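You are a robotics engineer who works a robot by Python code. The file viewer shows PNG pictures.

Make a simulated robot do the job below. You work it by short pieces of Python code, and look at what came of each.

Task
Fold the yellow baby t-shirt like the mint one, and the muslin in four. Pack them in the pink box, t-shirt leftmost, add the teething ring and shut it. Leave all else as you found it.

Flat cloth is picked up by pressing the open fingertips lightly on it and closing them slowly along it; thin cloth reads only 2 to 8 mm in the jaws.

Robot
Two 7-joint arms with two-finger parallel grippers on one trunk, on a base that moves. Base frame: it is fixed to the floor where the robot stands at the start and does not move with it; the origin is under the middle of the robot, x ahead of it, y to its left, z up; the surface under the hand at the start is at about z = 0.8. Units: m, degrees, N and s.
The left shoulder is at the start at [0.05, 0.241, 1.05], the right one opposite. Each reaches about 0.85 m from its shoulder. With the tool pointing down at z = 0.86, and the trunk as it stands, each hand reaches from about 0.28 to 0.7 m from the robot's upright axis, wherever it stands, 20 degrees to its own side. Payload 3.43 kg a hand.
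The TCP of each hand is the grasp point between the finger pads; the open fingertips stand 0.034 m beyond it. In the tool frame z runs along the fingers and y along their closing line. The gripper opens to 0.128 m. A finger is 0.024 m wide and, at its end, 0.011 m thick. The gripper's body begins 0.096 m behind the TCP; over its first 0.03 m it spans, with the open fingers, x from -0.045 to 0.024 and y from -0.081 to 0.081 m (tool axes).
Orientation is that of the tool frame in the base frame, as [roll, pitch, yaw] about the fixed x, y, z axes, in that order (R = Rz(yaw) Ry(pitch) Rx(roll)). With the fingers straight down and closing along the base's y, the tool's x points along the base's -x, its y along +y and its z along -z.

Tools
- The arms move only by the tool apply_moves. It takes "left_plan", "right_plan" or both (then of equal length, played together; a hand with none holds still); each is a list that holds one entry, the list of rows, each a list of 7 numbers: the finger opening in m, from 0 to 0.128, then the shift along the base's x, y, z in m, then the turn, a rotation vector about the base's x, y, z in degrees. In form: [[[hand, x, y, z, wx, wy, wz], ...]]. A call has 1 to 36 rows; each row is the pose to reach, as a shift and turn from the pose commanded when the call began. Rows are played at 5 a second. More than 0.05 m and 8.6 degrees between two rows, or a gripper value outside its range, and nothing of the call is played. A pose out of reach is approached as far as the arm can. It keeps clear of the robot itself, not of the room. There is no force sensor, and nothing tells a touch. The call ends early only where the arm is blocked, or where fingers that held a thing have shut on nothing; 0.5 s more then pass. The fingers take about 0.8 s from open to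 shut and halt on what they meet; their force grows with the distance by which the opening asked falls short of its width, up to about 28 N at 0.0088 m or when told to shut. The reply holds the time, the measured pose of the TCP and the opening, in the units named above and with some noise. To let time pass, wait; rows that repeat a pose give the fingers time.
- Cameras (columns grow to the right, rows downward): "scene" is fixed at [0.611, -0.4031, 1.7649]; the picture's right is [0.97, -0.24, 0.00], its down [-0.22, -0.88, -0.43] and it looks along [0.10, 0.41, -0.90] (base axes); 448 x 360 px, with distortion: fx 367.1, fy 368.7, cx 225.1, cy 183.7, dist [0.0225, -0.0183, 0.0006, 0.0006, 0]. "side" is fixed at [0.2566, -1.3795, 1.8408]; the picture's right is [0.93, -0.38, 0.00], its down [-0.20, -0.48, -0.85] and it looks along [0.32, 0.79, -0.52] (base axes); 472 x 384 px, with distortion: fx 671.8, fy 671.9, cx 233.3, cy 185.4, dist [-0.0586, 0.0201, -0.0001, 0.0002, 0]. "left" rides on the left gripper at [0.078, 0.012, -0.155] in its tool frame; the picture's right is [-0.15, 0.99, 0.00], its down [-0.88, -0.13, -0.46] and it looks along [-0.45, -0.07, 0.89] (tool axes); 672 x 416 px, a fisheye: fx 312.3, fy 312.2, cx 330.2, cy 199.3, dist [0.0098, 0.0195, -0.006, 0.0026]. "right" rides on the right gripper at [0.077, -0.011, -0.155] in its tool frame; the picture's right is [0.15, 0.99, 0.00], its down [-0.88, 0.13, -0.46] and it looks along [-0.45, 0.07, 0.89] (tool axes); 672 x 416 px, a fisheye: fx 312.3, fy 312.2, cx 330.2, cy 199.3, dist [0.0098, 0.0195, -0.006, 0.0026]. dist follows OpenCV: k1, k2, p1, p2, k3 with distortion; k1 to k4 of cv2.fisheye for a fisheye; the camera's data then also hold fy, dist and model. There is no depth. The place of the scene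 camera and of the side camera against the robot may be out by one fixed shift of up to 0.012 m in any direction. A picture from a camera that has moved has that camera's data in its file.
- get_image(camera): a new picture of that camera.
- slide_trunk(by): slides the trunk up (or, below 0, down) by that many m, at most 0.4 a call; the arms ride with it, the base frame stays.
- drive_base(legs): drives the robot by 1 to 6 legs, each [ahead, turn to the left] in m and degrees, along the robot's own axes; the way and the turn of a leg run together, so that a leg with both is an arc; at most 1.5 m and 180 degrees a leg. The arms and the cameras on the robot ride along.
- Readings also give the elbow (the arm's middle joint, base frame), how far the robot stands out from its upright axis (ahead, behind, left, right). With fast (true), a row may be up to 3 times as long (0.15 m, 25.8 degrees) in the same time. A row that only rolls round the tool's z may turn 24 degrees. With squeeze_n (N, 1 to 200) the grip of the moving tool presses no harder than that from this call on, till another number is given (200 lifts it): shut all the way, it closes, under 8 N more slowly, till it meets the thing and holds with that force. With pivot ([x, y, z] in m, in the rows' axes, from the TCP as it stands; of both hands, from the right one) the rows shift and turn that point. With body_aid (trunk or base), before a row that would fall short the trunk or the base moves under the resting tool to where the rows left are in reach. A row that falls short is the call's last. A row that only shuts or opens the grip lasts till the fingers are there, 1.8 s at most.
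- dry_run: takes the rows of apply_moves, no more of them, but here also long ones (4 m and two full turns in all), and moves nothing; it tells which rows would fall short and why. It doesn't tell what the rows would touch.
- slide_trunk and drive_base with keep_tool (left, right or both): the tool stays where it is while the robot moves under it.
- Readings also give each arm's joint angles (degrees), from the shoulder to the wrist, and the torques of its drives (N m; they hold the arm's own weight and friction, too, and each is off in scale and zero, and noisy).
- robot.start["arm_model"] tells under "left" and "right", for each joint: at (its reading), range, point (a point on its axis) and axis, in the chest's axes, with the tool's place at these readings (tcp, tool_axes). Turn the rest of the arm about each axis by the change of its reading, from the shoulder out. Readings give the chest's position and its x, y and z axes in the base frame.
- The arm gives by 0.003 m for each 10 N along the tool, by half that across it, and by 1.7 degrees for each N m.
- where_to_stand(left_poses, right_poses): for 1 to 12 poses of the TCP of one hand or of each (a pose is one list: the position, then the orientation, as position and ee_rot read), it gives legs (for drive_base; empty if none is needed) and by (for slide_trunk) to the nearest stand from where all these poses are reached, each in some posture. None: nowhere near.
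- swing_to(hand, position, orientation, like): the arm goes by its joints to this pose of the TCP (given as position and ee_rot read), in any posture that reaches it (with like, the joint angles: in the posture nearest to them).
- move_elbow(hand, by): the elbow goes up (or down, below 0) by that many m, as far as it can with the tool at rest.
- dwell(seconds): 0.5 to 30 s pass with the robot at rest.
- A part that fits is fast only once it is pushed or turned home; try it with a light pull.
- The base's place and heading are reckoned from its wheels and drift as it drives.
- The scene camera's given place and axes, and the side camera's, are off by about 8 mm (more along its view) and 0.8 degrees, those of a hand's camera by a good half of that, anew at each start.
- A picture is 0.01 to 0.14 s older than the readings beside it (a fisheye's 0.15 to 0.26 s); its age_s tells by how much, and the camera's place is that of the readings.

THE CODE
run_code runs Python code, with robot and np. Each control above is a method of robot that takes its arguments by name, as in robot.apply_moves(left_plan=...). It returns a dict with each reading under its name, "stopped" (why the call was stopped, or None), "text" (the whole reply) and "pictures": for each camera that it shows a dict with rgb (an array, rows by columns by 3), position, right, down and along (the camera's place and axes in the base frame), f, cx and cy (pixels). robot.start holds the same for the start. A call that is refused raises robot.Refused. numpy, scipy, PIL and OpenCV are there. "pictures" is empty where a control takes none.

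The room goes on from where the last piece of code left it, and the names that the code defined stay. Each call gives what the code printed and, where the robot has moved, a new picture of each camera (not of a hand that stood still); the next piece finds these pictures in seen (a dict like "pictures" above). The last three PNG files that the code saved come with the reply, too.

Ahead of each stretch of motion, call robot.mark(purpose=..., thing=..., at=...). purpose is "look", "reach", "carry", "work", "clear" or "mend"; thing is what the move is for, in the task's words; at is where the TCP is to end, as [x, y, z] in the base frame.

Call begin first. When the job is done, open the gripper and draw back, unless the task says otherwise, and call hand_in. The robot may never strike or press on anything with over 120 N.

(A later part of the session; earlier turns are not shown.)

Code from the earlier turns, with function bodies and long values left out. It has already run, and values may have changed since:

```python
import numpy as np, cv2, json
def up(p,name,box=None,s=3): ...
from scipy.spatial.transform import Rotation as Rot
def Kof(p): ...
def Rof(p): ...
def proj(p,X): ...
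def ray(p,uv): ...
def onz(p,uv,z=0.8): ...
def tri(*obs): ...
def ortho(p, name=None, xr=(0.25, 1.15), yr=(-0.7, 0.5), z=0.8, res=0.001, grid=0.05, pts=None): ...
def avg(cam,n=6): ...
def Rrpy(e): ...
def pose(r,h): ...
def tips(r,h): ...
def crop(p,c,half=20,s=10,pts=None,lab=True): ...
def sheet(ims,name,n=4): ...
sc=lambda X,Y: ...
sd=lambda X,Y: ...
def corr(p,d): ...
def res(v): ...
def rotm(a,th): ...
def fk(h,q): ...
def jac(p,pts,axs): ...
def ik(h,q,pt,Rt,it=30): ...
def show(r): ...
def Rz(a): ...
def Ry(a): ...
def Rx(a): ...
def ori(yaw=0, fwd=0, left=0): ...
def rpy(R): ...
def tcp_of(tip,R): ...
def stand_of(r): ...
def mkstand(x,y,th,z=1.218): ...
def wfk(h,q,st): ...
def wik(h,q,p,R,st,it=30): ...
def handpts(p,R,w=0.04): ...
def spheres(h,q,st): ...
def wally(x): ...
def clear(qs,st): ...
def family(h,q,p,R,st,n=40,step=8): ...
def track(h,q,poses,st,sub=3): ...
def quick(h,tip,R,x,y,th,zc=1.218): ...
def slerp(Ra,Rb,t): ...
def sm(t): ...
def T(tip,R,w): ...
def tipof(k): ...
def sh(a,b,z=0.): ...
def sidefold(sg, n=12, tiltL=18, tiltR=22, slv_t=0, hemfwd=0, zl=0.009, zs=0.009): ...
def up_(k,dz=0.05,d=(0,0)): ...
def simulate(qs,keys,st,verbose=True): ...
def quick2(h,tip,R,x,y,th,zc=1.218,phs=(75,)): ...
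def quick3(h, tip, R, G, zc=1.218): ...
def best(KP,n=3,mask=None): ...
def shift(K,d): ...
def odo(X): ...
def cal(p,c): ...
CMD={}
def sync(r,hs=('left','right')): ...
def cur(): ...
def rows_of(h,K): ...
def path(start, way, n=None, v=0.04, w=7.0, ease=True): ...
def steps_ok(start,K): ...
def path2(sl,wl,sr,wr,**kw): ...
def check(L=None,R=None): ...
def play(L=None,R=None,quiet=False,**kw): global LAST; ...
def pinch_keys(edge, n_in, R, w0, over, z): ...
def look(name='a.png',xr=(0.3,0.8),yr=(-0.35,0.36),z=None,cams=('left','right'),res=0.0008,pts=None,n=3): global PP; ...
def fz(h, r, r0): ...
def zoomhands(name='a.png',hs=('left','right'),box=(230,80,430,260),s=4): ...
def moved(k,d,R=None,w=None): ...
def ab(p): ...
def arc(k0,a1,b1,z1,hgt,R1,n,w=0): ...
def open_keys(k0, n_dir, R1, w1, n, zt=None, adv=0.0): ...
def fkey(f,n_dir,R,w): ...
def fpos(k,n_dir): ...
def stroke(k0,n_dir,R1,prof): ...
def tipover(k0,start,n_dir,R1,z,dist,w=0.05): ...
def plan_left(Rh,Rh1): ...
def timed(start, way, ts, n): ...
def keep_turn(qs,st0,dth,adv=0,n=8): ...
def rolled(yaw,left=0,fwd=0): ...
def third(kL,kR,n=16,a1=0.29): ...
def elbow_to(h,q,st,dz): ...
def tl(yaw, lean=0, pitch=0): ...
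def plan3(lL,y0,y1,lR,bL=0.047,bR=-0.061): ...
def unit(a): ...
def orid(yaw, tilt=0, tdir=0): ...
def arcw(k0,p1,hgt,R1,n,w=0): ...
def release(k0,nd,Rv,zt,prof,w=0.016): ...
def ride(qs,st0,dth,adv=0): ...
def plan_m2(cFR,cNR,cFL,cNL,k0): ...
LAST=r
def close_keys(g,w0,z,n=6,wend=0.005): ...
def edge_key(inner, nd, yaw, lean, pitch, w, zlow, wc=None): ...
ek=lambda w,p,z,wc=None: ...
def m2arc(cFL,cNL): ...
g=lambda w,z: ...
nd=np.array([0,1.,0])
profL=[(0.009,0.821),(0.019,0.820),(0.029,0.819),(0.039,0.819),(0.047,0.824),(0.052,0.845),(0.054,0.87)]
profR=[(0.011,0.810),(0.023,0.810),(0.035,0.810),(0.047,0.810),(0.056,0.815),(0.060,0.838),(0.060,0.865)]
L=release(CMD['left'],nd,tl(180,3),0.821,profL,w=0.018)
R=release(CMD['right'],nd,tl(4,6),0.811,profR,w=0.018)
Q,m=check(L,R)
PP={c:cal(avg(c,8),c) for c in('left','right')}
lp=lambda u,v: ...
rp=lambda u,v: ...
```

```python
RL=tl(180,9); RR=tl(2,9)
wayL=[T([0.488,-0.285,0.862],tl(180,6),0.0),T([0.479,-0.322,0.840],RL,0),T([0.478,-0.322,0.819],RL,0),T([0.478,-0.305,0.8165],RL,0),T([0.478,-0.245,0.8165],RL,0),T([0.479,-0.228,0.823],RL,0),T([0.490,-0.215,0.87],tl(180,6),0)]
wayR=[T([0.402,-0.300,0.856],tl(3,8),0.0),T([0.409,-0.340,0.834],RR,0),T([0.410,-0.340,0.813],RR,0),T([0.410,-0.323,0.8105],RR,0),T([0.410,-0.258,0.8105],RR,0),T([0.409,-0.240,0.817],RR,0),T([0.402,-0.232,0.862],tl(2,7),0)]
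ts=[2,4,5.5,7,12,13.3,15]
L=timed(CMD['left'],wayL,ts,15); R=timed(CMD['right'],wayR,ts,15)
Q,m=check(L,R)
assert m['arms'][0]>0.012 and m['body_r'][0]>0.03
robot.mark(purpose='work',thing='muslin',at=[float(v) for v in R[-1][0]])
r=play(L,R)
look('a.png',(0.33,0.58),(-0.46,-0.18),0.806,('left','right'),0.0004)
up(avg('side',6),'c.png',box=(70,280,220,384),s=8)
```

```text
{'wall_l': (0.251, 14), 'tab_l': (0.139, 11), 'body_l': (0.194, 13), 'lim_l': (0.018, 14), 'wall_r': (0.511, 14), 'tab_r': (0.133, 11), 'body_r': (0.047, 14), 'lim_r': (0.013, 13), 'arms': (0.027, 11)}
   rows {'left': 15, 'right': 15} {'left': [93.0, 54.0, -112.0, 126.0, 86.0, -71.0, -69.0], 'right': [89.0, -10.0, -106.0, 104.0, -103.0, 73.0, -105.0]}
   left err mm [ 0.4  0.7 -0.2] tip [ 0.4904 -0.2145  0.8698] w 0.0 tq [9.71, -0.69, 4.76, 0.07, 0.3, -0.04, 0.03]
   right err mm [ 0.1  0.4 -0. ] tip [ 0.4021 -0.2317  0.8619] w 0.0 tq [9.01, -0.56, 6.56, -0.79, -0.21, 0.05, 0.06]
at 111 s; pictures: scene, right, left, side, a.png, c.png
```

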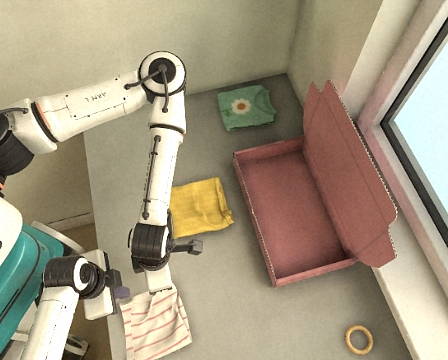

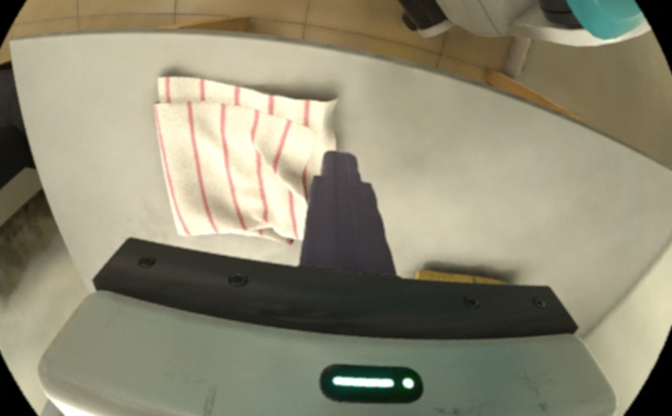

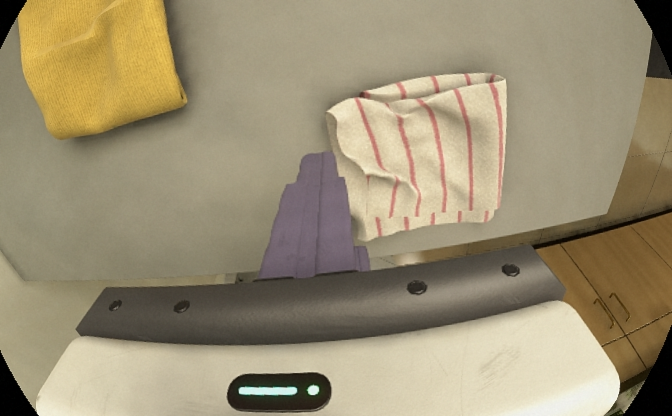

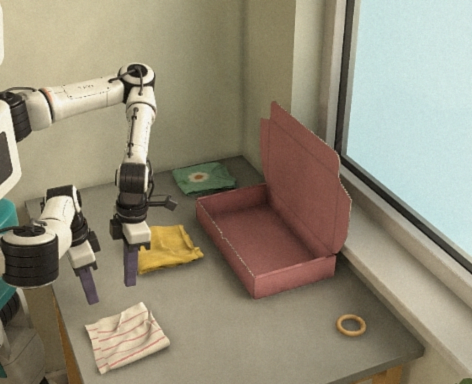

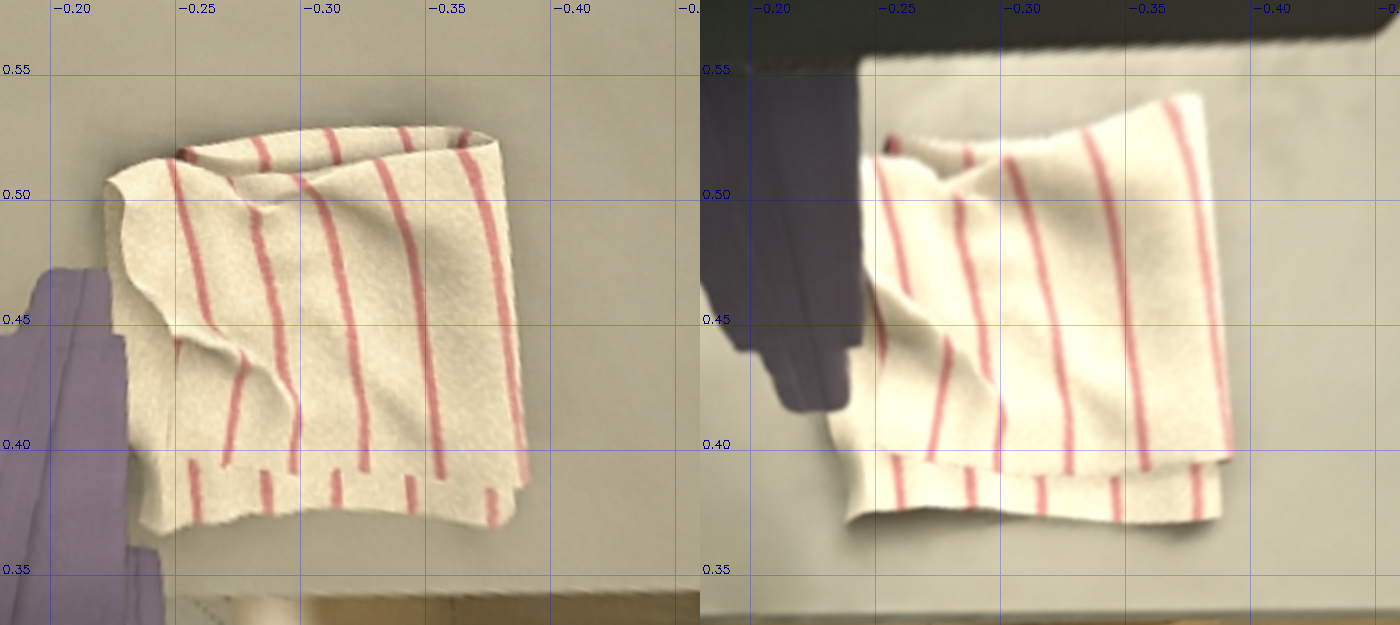

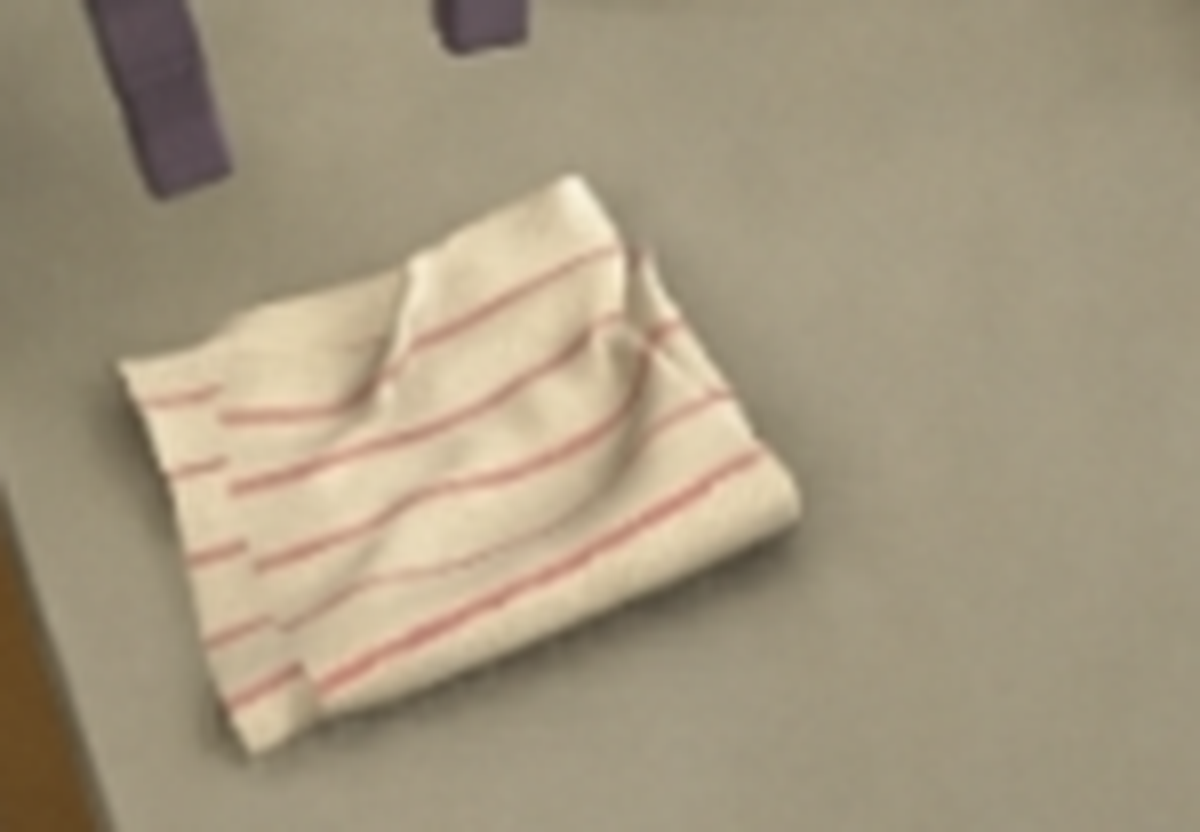

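```python
print(robot.start['arm_model']['left']['range'],robot.start['arm_model']['right']['range'])
PS=cal(avg('scene',8),'scene'); PD=cal(avg('side',8),'side')
sheet([ortho(PS,None,xr=(0.33,1.03),yr=(-0.5,0.15),z=0.806,res=0.001),ortho(PP['left'],None,xr=(0.33,1.03),yr=(-0.5,0.15),z=0.806,res=0.001)],'a.png',2)
st0=stand_of(LAST); q0=cur()
def tryit(kl,kr,th,adv):
    L=path(CMD['left'],[kl]); R=path(CMD['right'],[kr]); n=max(len(L),len(R)); L=path(CMD['left'],[kl],n=n); R=path(CMD['right'],[kr],n=n)
    Q,m=simulate(q0,{'left':L,'right':R},st0); qs={h:Q[h][-1] for h in Q}; print(n,{h:qs[h].round(0).tolist() for h in qs})
    qs,st=keep_turn(qs,st0,th); qs,st=keep_turn(qs,st,0,adv)
    print('  after',st[0].round(3),{h:qs[h].round(0).tolist() for h in qs},{k:round(v,3) for k,v in clear(qs,st).items()}); return qs,st
for kl in [T([0.53,-0.12,0.89],tl(-90),0.04),T([0.53,-0.06,0.89],tl(-90),0.04)]:
    tryit(kl,T([0.45,-0.365,0.89],tl(0),0.05),40,0.04)
```

```text
[[-66.0, 170.0], [-23.0, 147.0], [-147.0, 147.0], [2.0, 144.0], [-164.0, 164.0], [-115.0, 115.0], [-172.0, 172.0]] [[-66.0, 170.0], [-23.0, 147.0], [-147.0, 147.0], [2.0, 144.0], [-164.0, 164.0], [-115.0, 115.0], [-172.0, 172.0]]
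   {'wall_l': (0.135, 14), 'tab_l': (0.195, 0), 'body_l': (0.16, 11), 'lim_l': (0.007, 14), 'wall_r': (0.517, 0), 'tab_r': (0.187, 0), 'body_r': (0.053, 0), 'lim_r': (0.014, 0), 'arms': (0.035, 0)}
15 {'left': [96.0, 77.0, -112.0, 137.0, 79.0, -78.0, 11.0], 'right': [91.0, 3.0, -103.0, 91.0, -89.0, 77.0, -133.0]}
  after [ 0.154 -0.152  1.225] {'left': [92.0, 19.0, -105.0, 107.0, 88.0, -76.0, -1.0], 'right': [97.0, 58.0, -113.0, 138.0, -101.0, 76.0, -100.0]} {'wall_l': np.float64(0.134), 'tab_l': np.float64(0.216), 'body_l': np.float64(0.166), 'lim_l': np.float64(0.037), 'wall_r': np.float64(0.644), 'tab_r': np.float64(0.216), 'body_r': np.float64(0.111), 'lim_r': np.float64(0.006), 'arms': np.float64(0.122)}
   {'wall_l': (0.07, 14), 'tab_l': (0.195, 0), 'body_l': (0.165, 9), 'lim_l': (0.003, 14), 'wall_r': (0.517, 0), 'tab_r': (0.187, 0), 'body_r': (0.053, 0), 'lim_r': (0.014, 0), 'arms': (0.035, 0)}
15 {'left': [97.0, 92.0, -114.0, 141.0, 77.0, -80.0, 0.0], 'right': [91.0, 3.0, -103.0, 91.0, -89.0, 77.0, -133.0]}
  after [ 0.154 -0.152  1.225] {'left': [94.0, 30.0, -107.0, 114.0, 87.0, -75.0, -6.0], 'right': [97.0, 58.0, -113.0, 138.0, -101.0, 76.0, -100.0]} {'wall_l': np.float64(0.078), 'tab_l': np.float64(0.216), 'body_l': np.float64(0.166), 'lim_l': np.float64(0.03), 'wall_r': np.float64(0.644), 'tab_r': np.float64(0.216), 'body_r': np.float64(0.111), 'lim_r': np.float64(0.006), 'arms': np.float64(0.181)}
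at 111 s; pictures: a.png
```

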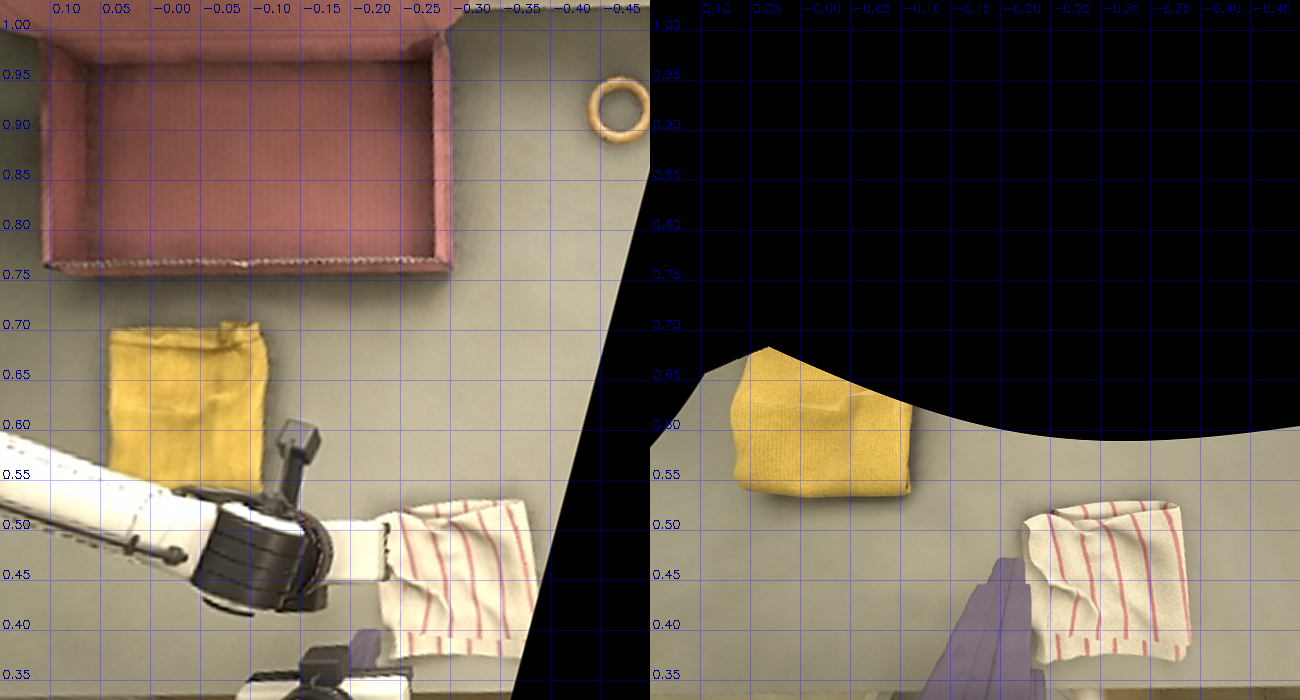

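```python
kl=T([0.545,-0.085,0.885],tl(-90),0.045); kr=T([0.455,-0.365,0.865],tl(0),0.05)
L=path(CMD['left'],[kl],w=8); R=path(CMD['right'],[kr],n=len(L))
Q,m=check(L,R)
print(robot.dry_run(left_plan=[rows_of('left',L)],right_plan=[rows_of('right',R)])['text'][:300])
assert m['wall_l'][0]>0.04 and m['arms'][0]>0.02
robot.mark(purpose='reach',thing='yellow baby t-shirt',at=[float(v) for v in kl[0]])
r=play(L,R)
r=robot.drive_base(legs=[[0,41],[0.044,0]],keep_tool='both'); LAST=r; show(r); sync(r)
look('a.png',(0.33,0.85),(-0.5,0.15),0.806,('left','right','scene'),0.001)
```

```text
{'wall_l': (0.097, 12), 'tab_l': (0.195, 0), 'body_l': (0.173, 7), 'lim_l': (0.007, 12), 'wall_r': (0.518, 0), 'tab_r': (0.186, 0), 'body_r': (0.055, 0), 'lim_r': (0.014, 0), 'arms': (0.036, 0)}
   rows {'left': 13, 'right': 13} {'left': [96.0, 85.0, -113.0, 137.0, 78.0, -78.0, 3.0], 'right': [89.0, 2.0, -105.0, 88.0, -91.0, 75.0, -134.0]}
every row is in reach
   left err mm [-0.3 -0.2  0. ] tip [ 0.5447 -0.0853  0.885 ] w 0.0461 tq [5.59, -1.46, 3.89, 0.21, 0.07, -0.11, 0.06]
   right err mm [ 0.4 -0.2 -0.2] tip [ 0.4554 -0.3651  0.8648] w 0.0506 tq [12.81, -0.28, 6.46, -1.24, -0.19, 0.08, 0.11]
t 122.4 stopped None base [0.1595, -0.1501, 1.3] chest [0.1566, -0.151, 1.2259] out [0.45, 0.28, 0.42, 0.56]
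  left [0.5428, -0.0767, 0.9195] [179.7, -0.1, 90.8] w 0.0461 q [92.3, 24.6, -105.7, 109.2, 86.8, -75.4, -5.6] elb [0.489, 0.209, 1.232] tq [12.78, 0.73, 5.35, -0.53, 0.14, 0.01, -0.01]
  right [0.4576, -0.3587, 0.8993] [179.8, 0.0, -179.0] w 0.0506 q [93.3, 57.6, -115.6, 136.4, -105.8, 72.9, -99.1] elb [0.398, -0.639, 1.228] tq [7.59, -0.34, 4.84, 0.17, -0.12, 0.09, 0.06]
at 122 s; pictures: scene, right, left, side, a.png
```

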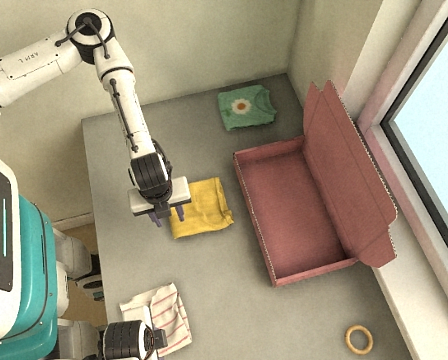

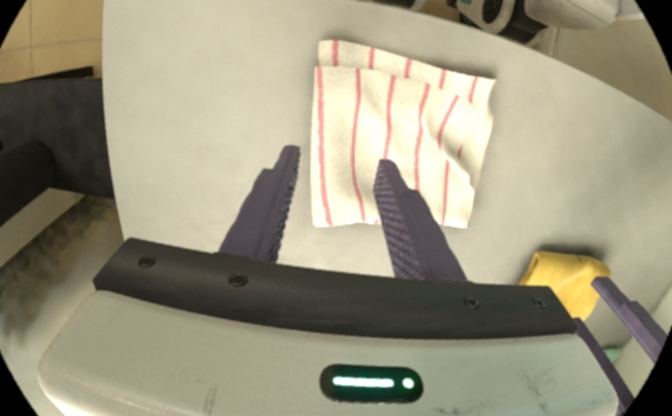

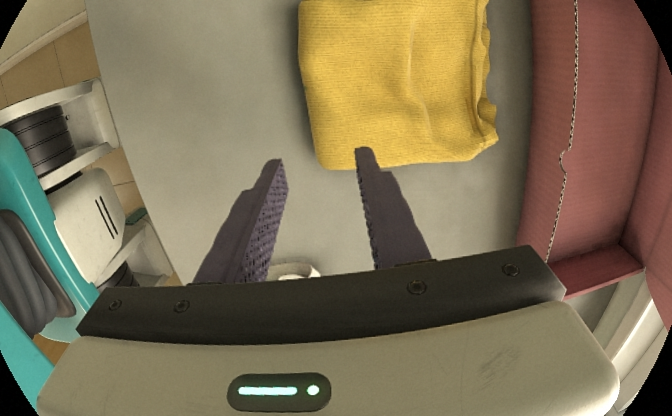

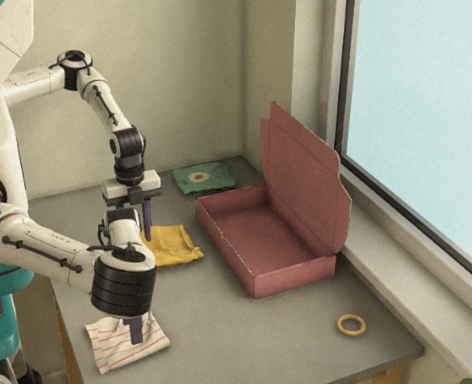

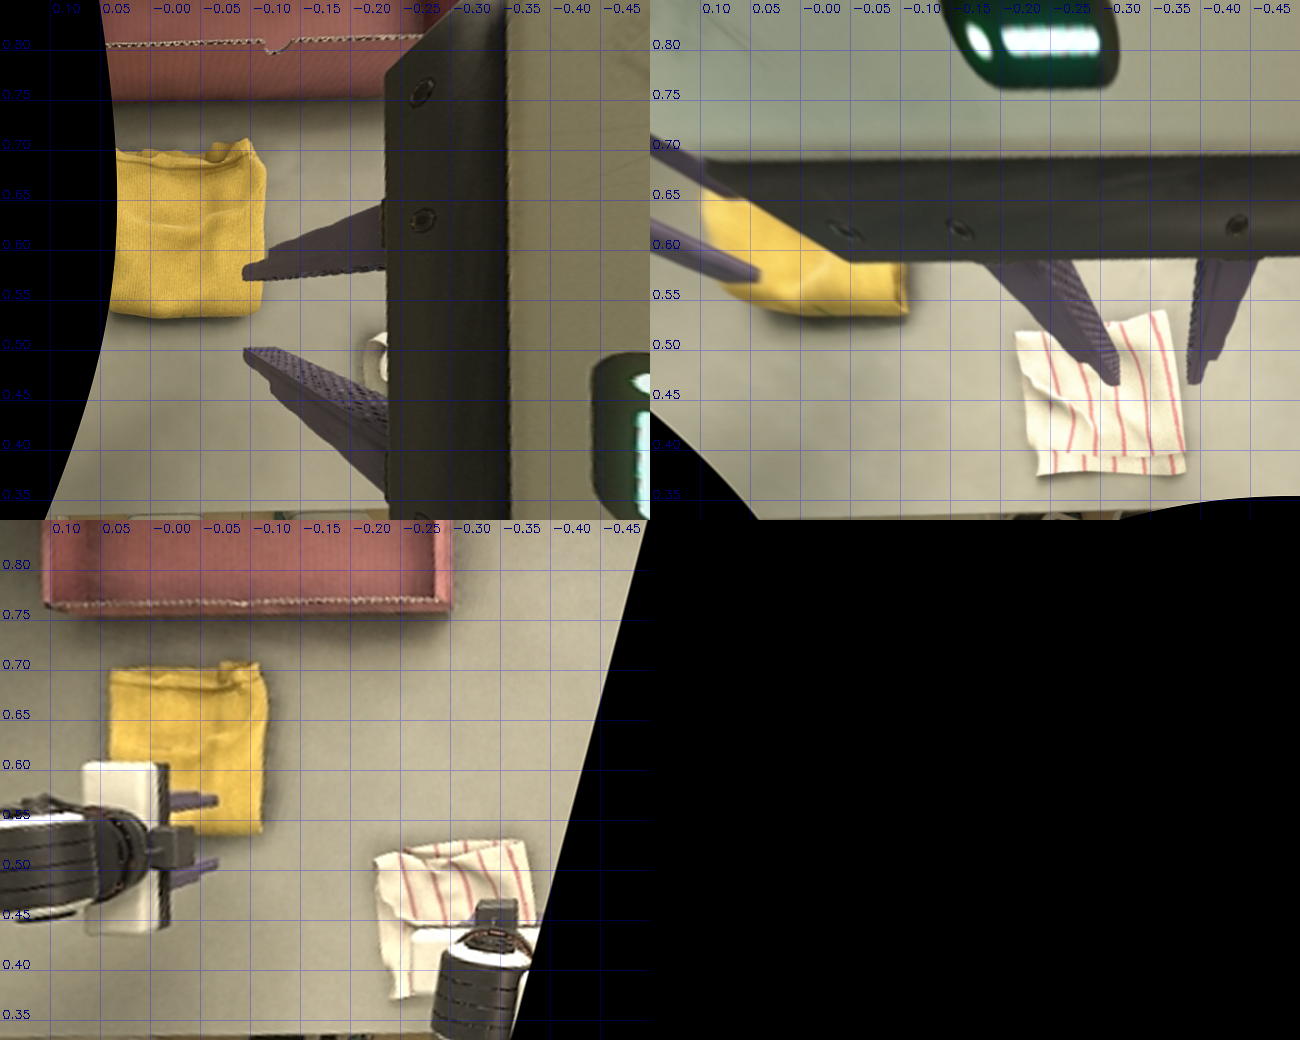

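```python
ndS=np.array([1.,0,0]); yawS=-90; innS=np.array([0.569,-0.036]); w0=0.045
gS=lambda w,z,p=4.0: edge_key(innS,ndS,yawS,0,p,w,z)
r0=LAST
L=path(CMD['left'],[gS(w0,0.838),gS(w0,0.812)],v=0.025)+[gS(w0,0.805),gS(w0,0.8002)]
Q,m=check(L,None)
robot.mark(purpose='reach',thing='yellow baby t-shirt',at=[float(v) for v in L[-1][0]])
r=play(L,None)
print(tips(r,'left').round(4)); print(fz('left',r,r0))
look('a.png',(0.48,0.75),(-0.16,0.08),0.808,('left','scene'),0.0005)
zoomhands('b.png',hs=('left',),box=(200,20,520,280),s=4)
```

```text
{'wall_l': (0.064, 2), 'tab_l': (0.126, 5), 'body_l': (0.173, 2), 'lim_l': (0.031, 1), 'wall_r': (0.639, 0), 'tab_r': (0.192, 0), 'body_r': (0.111, 0), 'lim_r': (0.008, 0), 'arms': (0.177, 0)}
   rows {'left': 6} {'left': [85.0, 30.0, -114.0, 110.0, 72.0, -67.0, -5.0]}
   left err mm [ 0.2 -0.7  2.5] tip [ 0.547  -0.0367  0.805 ] w 0.0457 tq [10.57, -0.38, 3.71, 0.23, -0.17, 0.2, 0.03]
[[ 0.5242 -0.0487  0.8032]
 [ 0.5133 -0.0487  0.8024]
 [ 0.5242 -0.0247  0.8032]
 [ 0.5133 -0.0247  0.8024]
 [ 0.5698 -0.0487  0.8068]
 [ 0.5808 -0.0487  0.8076]
 [ 0.5698 -0.0247  0.8068]
 [ 0.5808 -0.0247  0.8076]]
[1.1 1.7 5.6]
at 124 s; pictures: scene, left, side, a.png, b.png
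```

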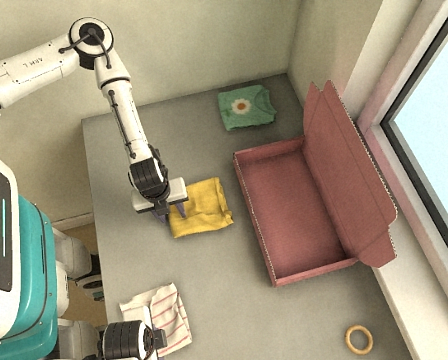

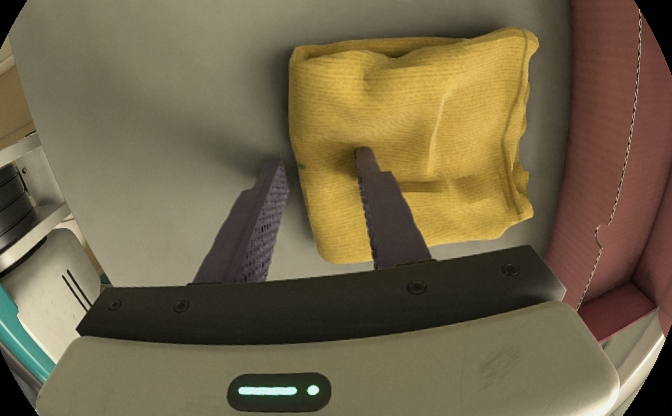

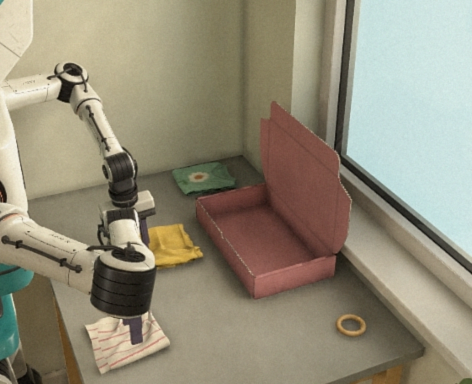

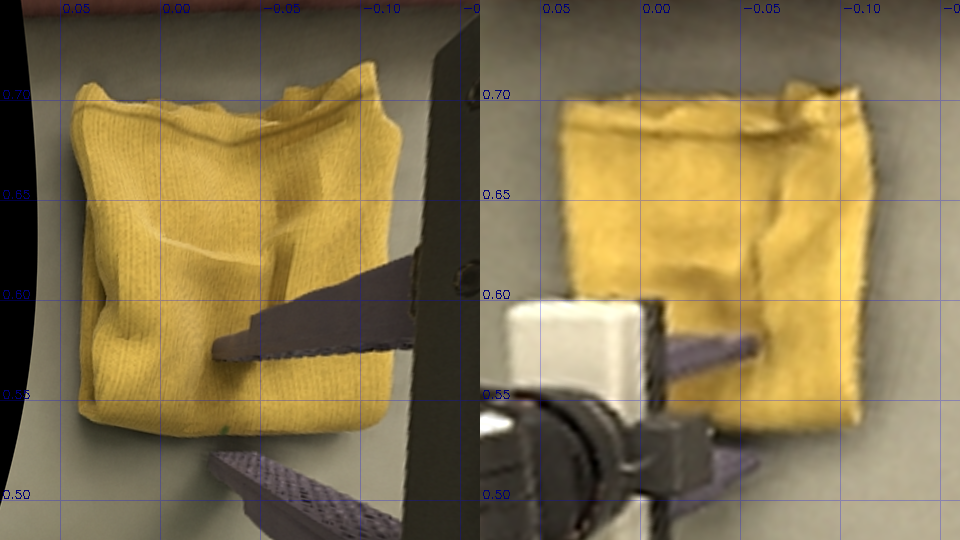

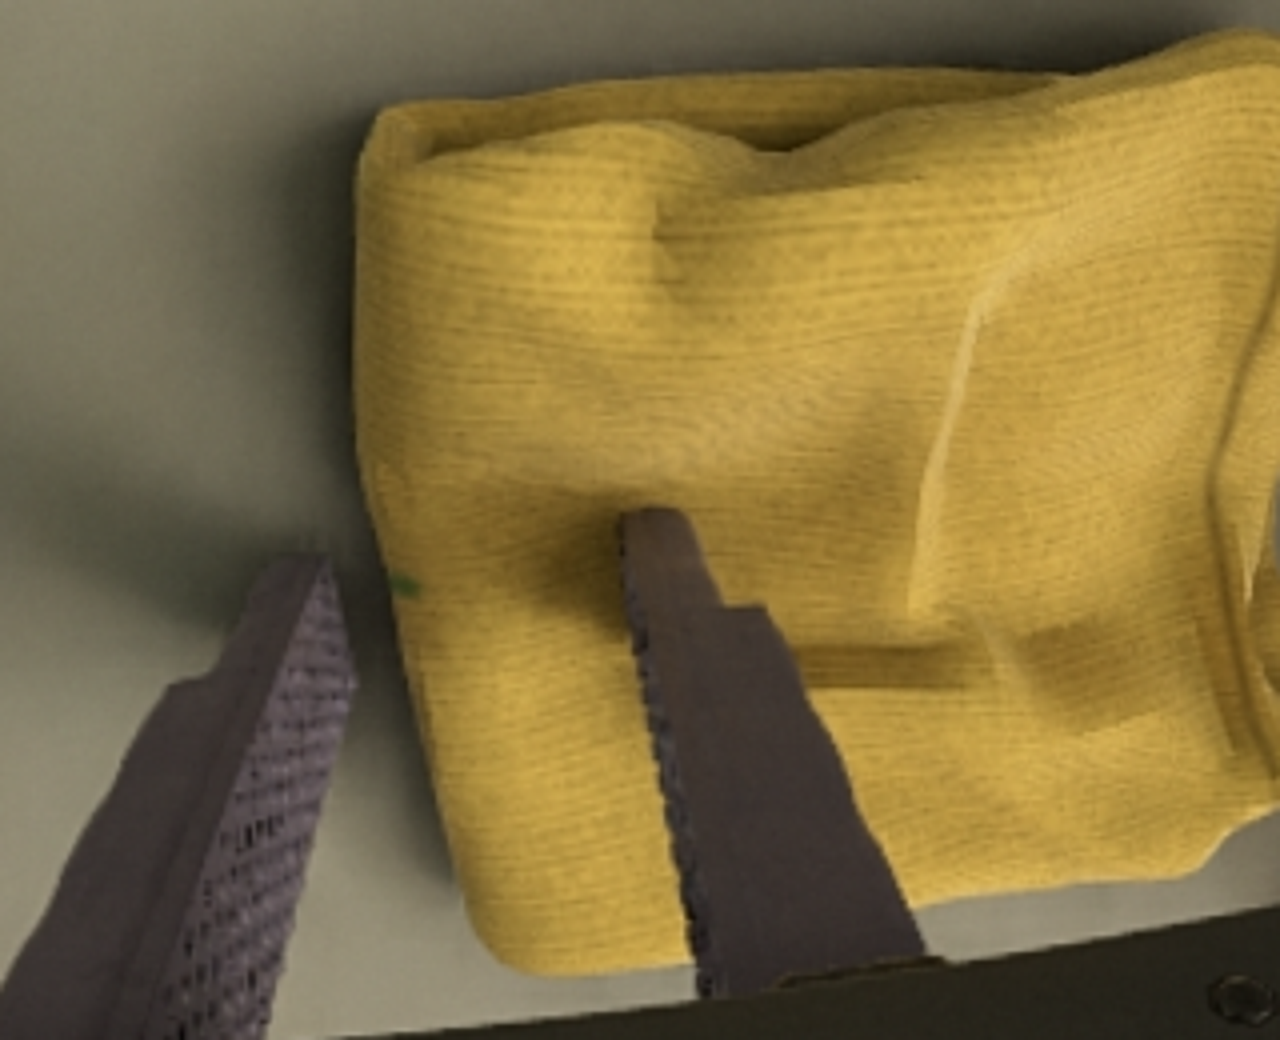

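```python
def gS2(w,z):
    p=4+8*np.clip((0.045-w)/0.034,0,1)
    return fkey([*innS,z],-ndS,ori(yawS,fwd=p),w)
print(gS2(0.045,0.8041)[0]-CMD['left'][0], np.degrees(Rot.from_matrix(gS2(0.045,0.8)[1]@CMD['left'][1].T).magnitude()))
L=close_keys(gS2,0.045,0.8040,n=8,wend=0.011)
t0=tipof(L[-1])
L+=[T(t0+[0.001,0,0.008],ori(yawS,fwd=11),0),T(t0+[0.003,0,0.022],ori(yawS,fwd=10),0),T(t0+[0.008,0,0.042],ori(yawS,fwd=8),0)]
Q,m=check(L,None)
robot.mark(purpose='carry',thing='yellow baby t-shirt',at=[float(v) for v in L[-1][0]])
r=play(L,None)
up(avg('side',6),'a.png',box=(90,170,240,300),s=7)
up(avg('left',3),'b.png',box=(200,20,560,280),s=3.5)
```

```text
[0.00000000e+00 0.00000000e+00 6.33939441e-05] 6.194336143122042e-16
   {'wall_l': (0.064, 12), 'tab_l': (0.115, 8), 'body_l': (0.17, 8), 'lim_l': (0.031, 8), 'wall_r': (0.639, 0), 'tab_r': (0.191, 0), 'body_r': (0.112, 0), 'lim_r': (0.008, 0), 'arms': (0.196, 8)}
   rows {'left': 13} {'left': [89.0, 31.0, -111.0, 112.0, 73.0, -69.0, -5.0]}
   left err mm [-0.2 -0.3  0.3] tip [ 0.5715 -0.0364  0.8451] w 0.0077 tq [13.28, -1.24, 4.6, -0.03, -0.1, -0.06, 0.06]
at 127 s; pictures: scene, left, side, a.png, b.png
```

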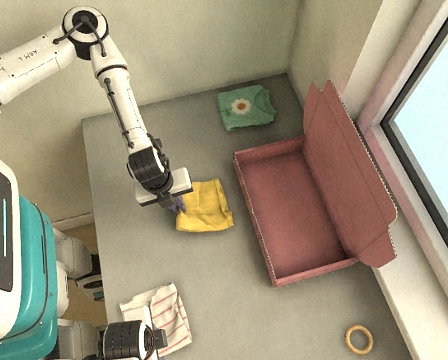

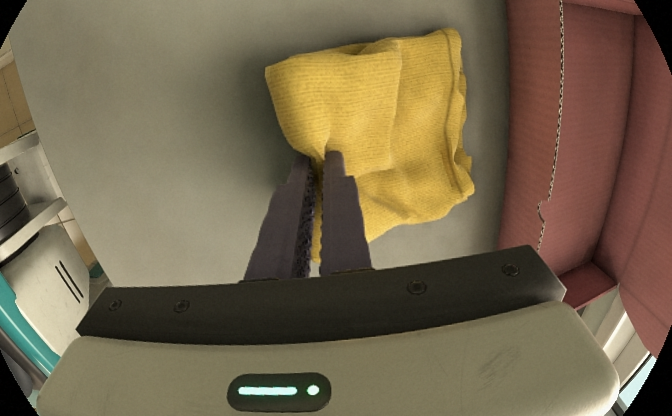

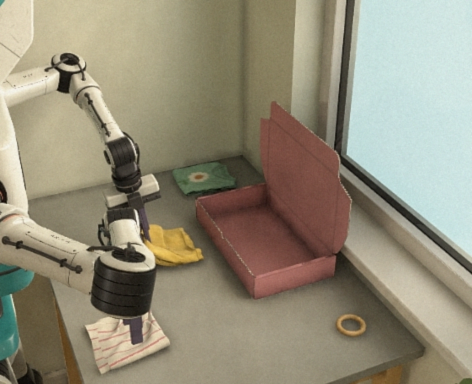

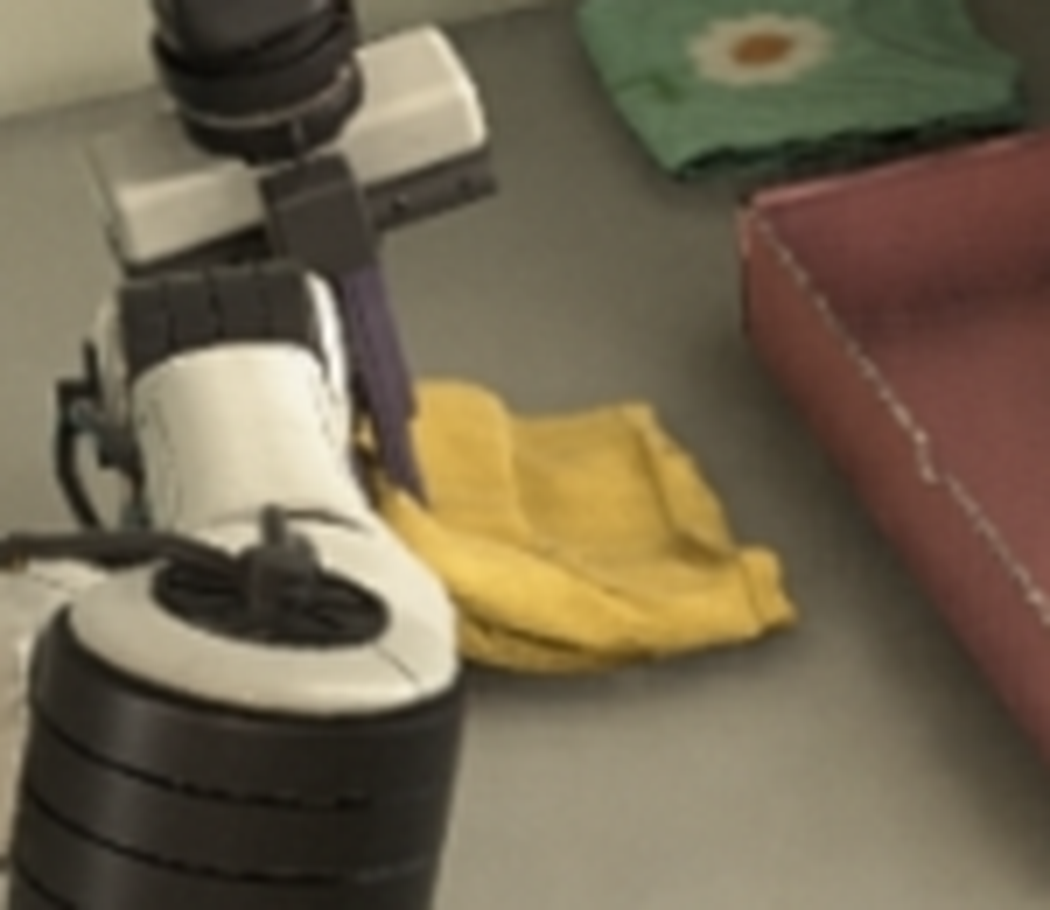

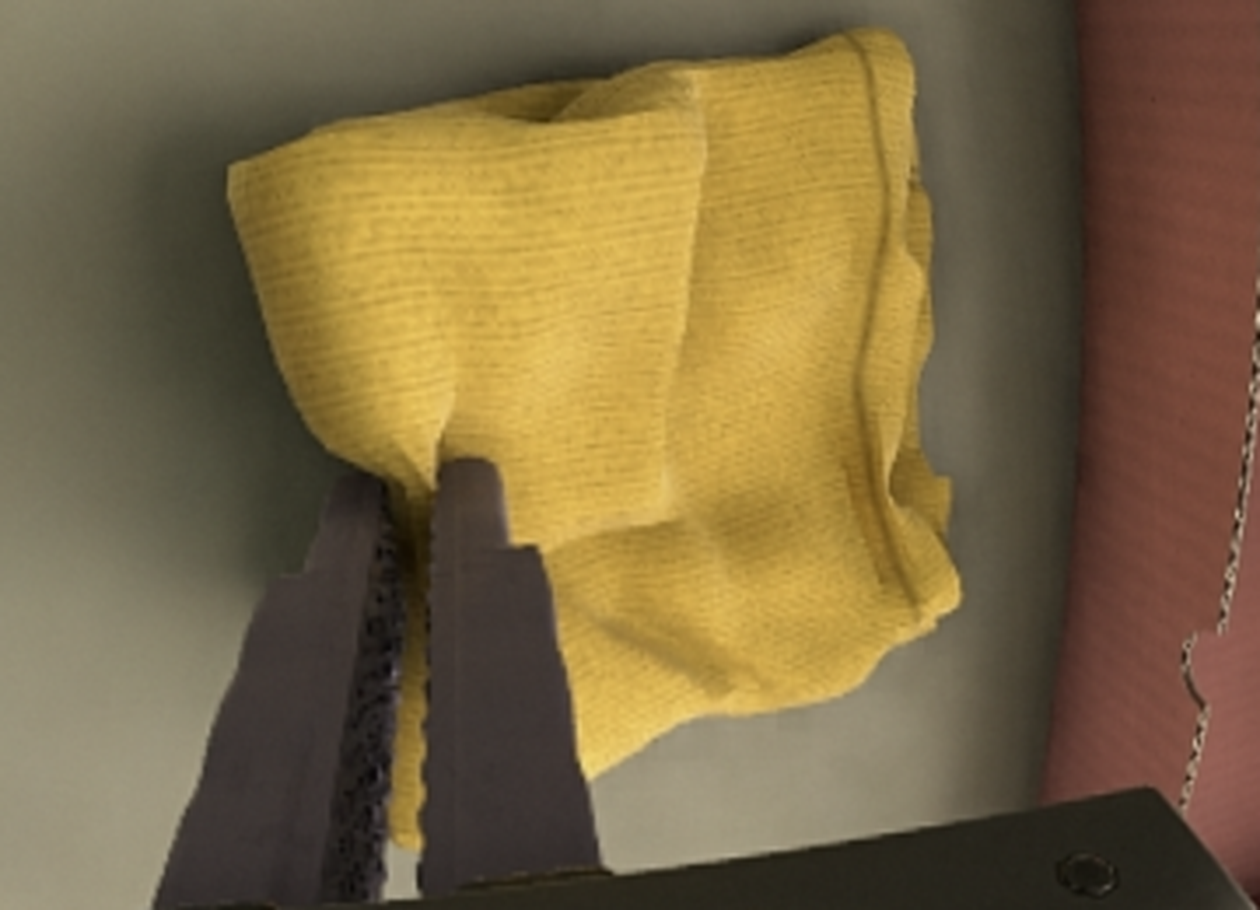

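```python
way=[T([0.590,-0.036,0.895],ori(-90,fwd=6),0),T([0.625,-0.036,0.945],ori(-90,fwd=4),0),T([0.655,-0.035,0.985],ori(-82,fwd=3),0),
     T([0.665,-0.032,1.02],ori(-40,fwd=3),0),T([0.675,-0.026,1.04],ori(10,fwd=4),0),T([0.69,-0.02,1.05],ori(55,fwd=7),0),T([0.715,-0.015,1.05],ori(91,fwd=12),0)]
L=path(CMD['left'],way,v=0.022,w=7.6,ease=False)
Q,m=check(L,None); print(Q['left'][::4].round(0))
d=robot.dry_run(left_plan=[rows_of('left',L)]); print(d['text'][:300])
if 'every row' in d['text'] and m['wall_l'][0]>0.03:
    robot.mark(purpose='carry',thing='yellow baby t-shirt',at=[float(v) for v in L[-1][0]])
    r=play(L,None)
    up(avg('side',6),'a.png',box=(130,90,330,290),s=5)
    up(avg('scene',6),'b.png',box=(150,80,350,280),s=5)
```

```text
{'wall_l': (0.063, 1), 'tab_l': (0.186, 0), 'body_l': (0.195, 0), 'lim_l': (0.026, 30), 'wall_r': (0.639, 0), 'tab_r': (0.191, 0), 'body_r': (0.112, 0), 'lim_r': (0.008, 0), 'arms': (0.203, 0)}
   rows {'left': 31} {'left': [114.0, 26.0, -109.0, 85.0, 102.0, -77.0, 146.0]}
[[  92.   31. -110.  111.   77.  -71.   -8.]
 [  98.   29. -103.  101.   91.  -78.  -20.]
 [ 103.   26. -100.   89.   99.  -84.  -11.]
 [ 105.   26. -100.   87.  101.  -86.   16.]
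 [ 108.   26. -102.   86.  103.  -86.   45.]
 [ 110.   26. -103.   85.  105.  -85.   73.]
 [ 112.   26. -105.   85.  105.  -83.  102.]
 [ 113.   26. -108.   85.  104.  -79.  131.]]
left hand would fall short: row 31 (row 31: joint 7 at its end (1 is at the shoulder); short by 0.001 m and 41.0 degrees; another posture of the arm reaches the last pose; with body_aid the robot looks for a place from which the rows are in reach)
at 127 s; pictures: scene, side
```

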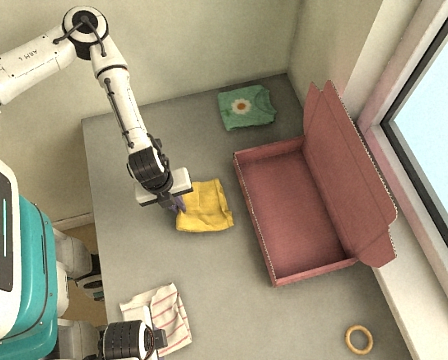

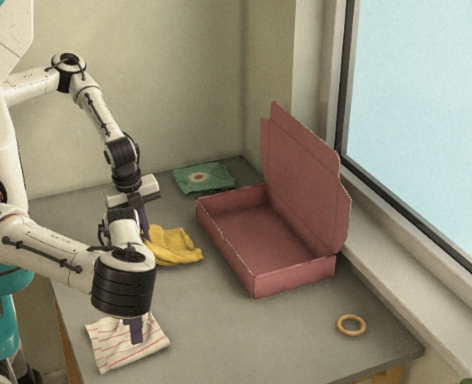

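```python
way[-1]=T([0.712,-0.015,1.05],ori(82,fwd=11),0)
L=path(CMD['left'],way,v=0.022,w=7.6,ease=False)
Q,m=check(L,None)
d=robot.dry_run(left_plan=[rows_of('left',L)]); print(d['text'][:300])
if 'every row' in d['text'] and m['wall_l'][0]>0.03:
    robot.mark(purpose='carry',thing='yellow baby t-shirt',at=[float(v) for v in L[-1][0]])
    r=play(L,None)
    up(avg('side',6),'a.png',box=(130,90,330,290),s=5)
    up(avg('scene',6),'b.png',box=(150,80,350,280),s=5)
```

```text
{'wall_l': (0.063, 1), 'tab_l': (0.186, 0), 'body_l': (0.195, 0), 'lim_l': (0.029, 13), 'wall_r': (0.639, 0), 'tab_r': (0.191, 0), 'body_r': (0.112, 0), 'lim_r': (0.008, 0), 'arms': (0.203, 0)}
   rows {'left': 30} {'left': [113.0, 26.0, -108.0, 84.0, 103.0, -78.0, 136.0]}
every row is in reach
   left err mm [-0.2 -0.2  0.2] tip [ 0.7118 -0.0152  1.0502] w 0.007 tq [14.73, -0.58, 5.03, -1.79, -0.16, 0.2, -0.04]
at 136 s; pictures: scene, left, side, a.png, b.png
```

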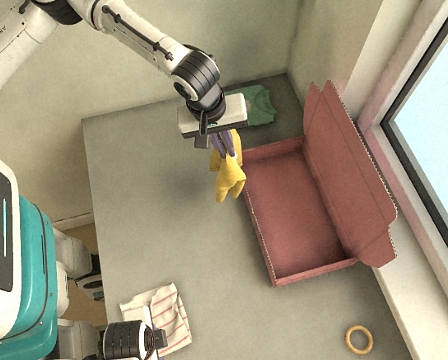

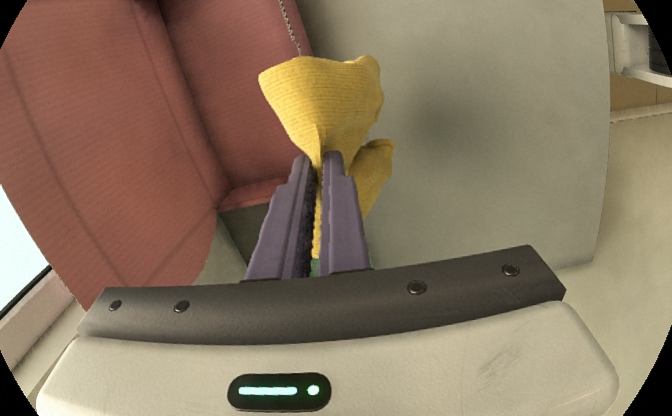

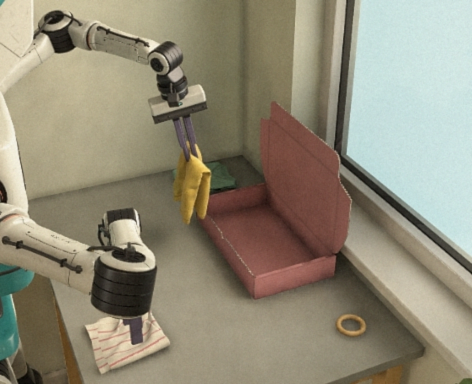

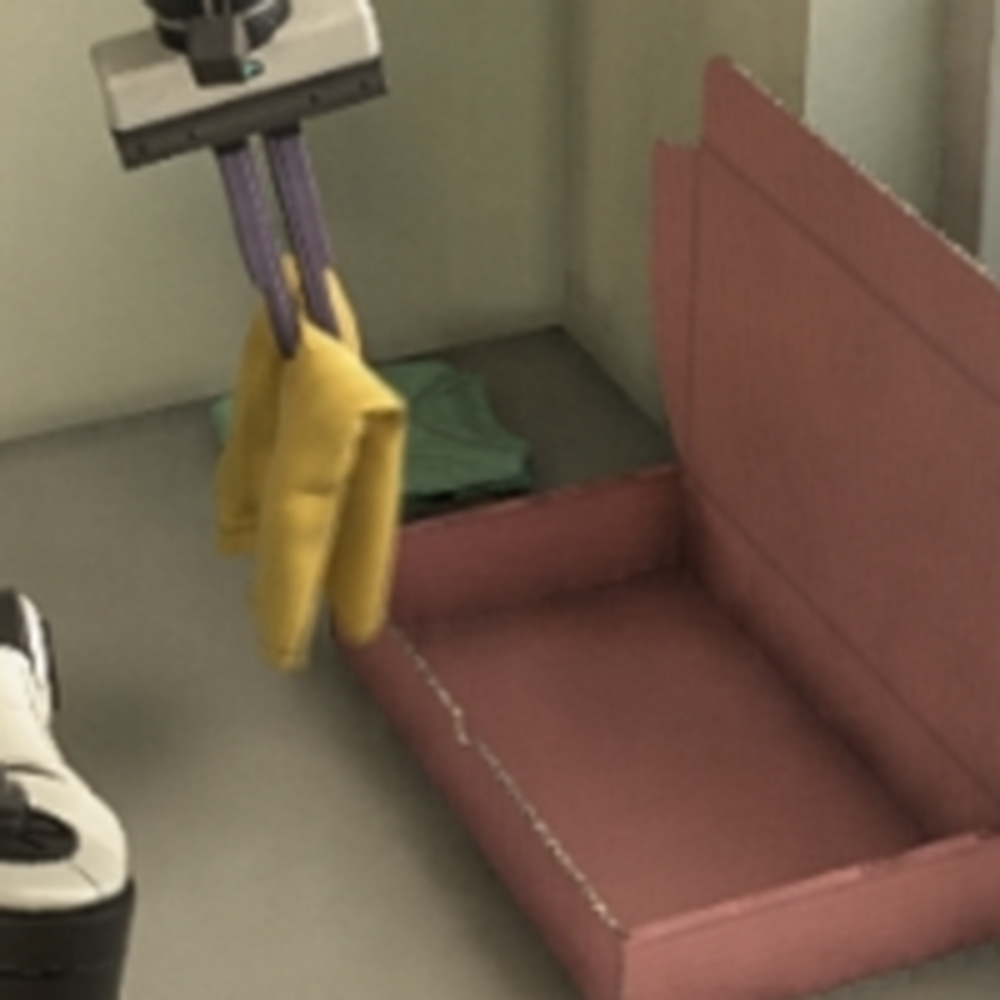

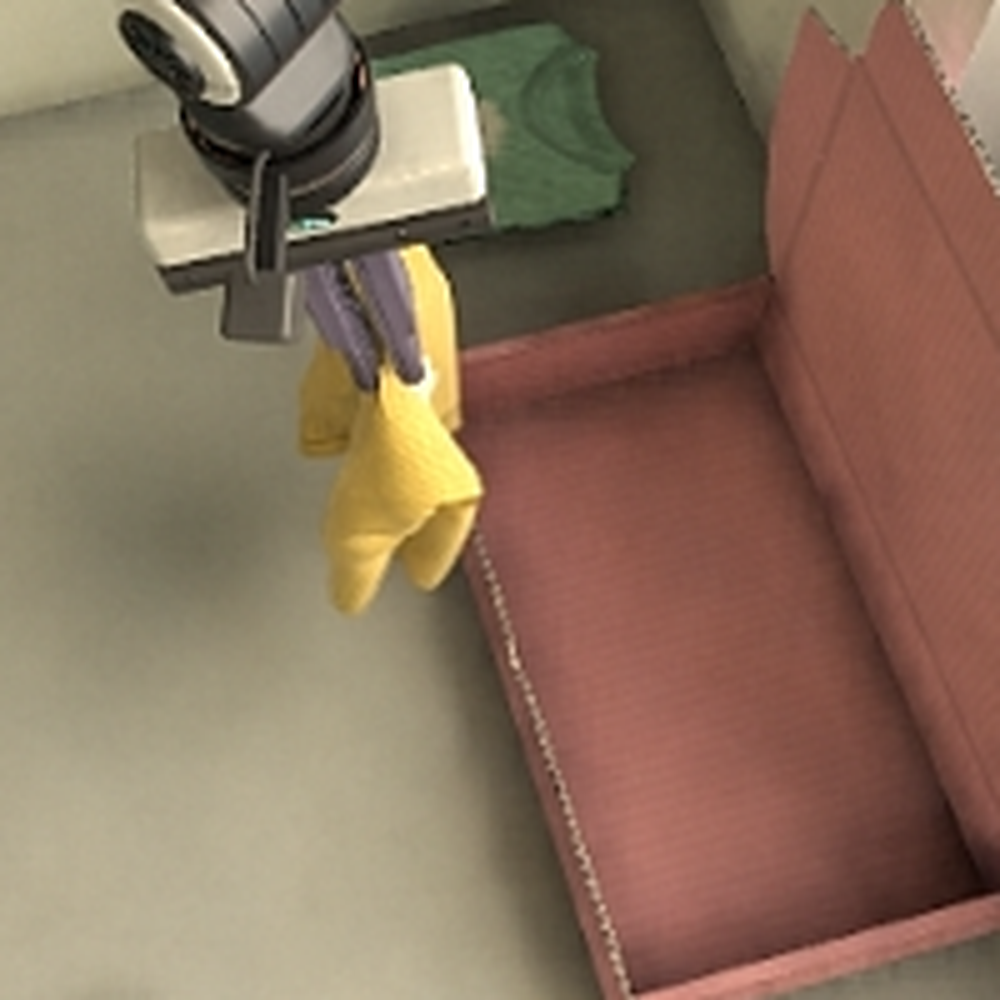

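```python
PS=cal(avg('scene',8),'scene'); PD=cal(avg('side',8),'side'); PL=cal(avg('left',6),'left')
sp=lambda u,v:(PS,(150+u/5-0.5,80+v/5-0.5)); dp=lambda u,v:(PD,(130+u/5-0.5,90+v/5-0.5))
for nm,a,b in [('hem corner R',(350,613),(287,668)),('collar corner R',(430,590),(358,643)),('spine end R',(483,492),(405,403)),('hem corner L',(322,455),(236,552)),('fingertip rear',(370,390),(288,357))]:
    print(nm,tri(sp(*a),dp(*b)))
print(tips(LAST,'left').round(4))
up(PL,'a.png',box=(0,0,420,330),s=3.2)
sheet([ortho(PL,None,xr=(0.72,1.03),yr=(-0.15,0.15),z=0.863,res=0.0005),ortho(PS,None,xr=(0.72,1.03),yr=(-0.15,0.15),z=0.863,res=0.0005),ortho(PL,None,xr=(0.72,1.03),yr=(-0.15,0.15),z=0.802,res=0.0005),ortho(PS,None,xr=(0.72,1.03),yr=(-0.15,0.15),z=0.802,res=0.0005)],'b.png',2)
```

```text
hem corner R (array([ 0.6776, -0.0769,  0.8963]), [0.0005, 0.0005])
collar corner R (array([ 0.7182, -0.0758,  0.9   ]), [0.0017, 0.0017])
spine end R (array([ 0.7359, -0.0963,  1.0451]), [0.0004, 0.0004])
hem corner L (array([0.6823, 0.0066, 0.9146]), [0.0014, 0.0014])
fingertip rear (array([ 0.6999, -0.0343,  1.0462]), [0.0004, 0.0004])
[[ 0.7168 -0.0038  1.0512]
 [ 0.7275 -0.0053  1.0533]
 [ 0.7137 -0.0276  1.0506]
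 [ 0.7244 -0.0291  1.0527]
 [ 0.71   -0.0029  1.0499]
 [ 0.6993 -0.0014  1.0478]
 [ 0.7068 -0.0267  1.0493]
 [ 0.6962 -0.0252  1.0472]]
at 136 s; pictures: a.png, b.png
```

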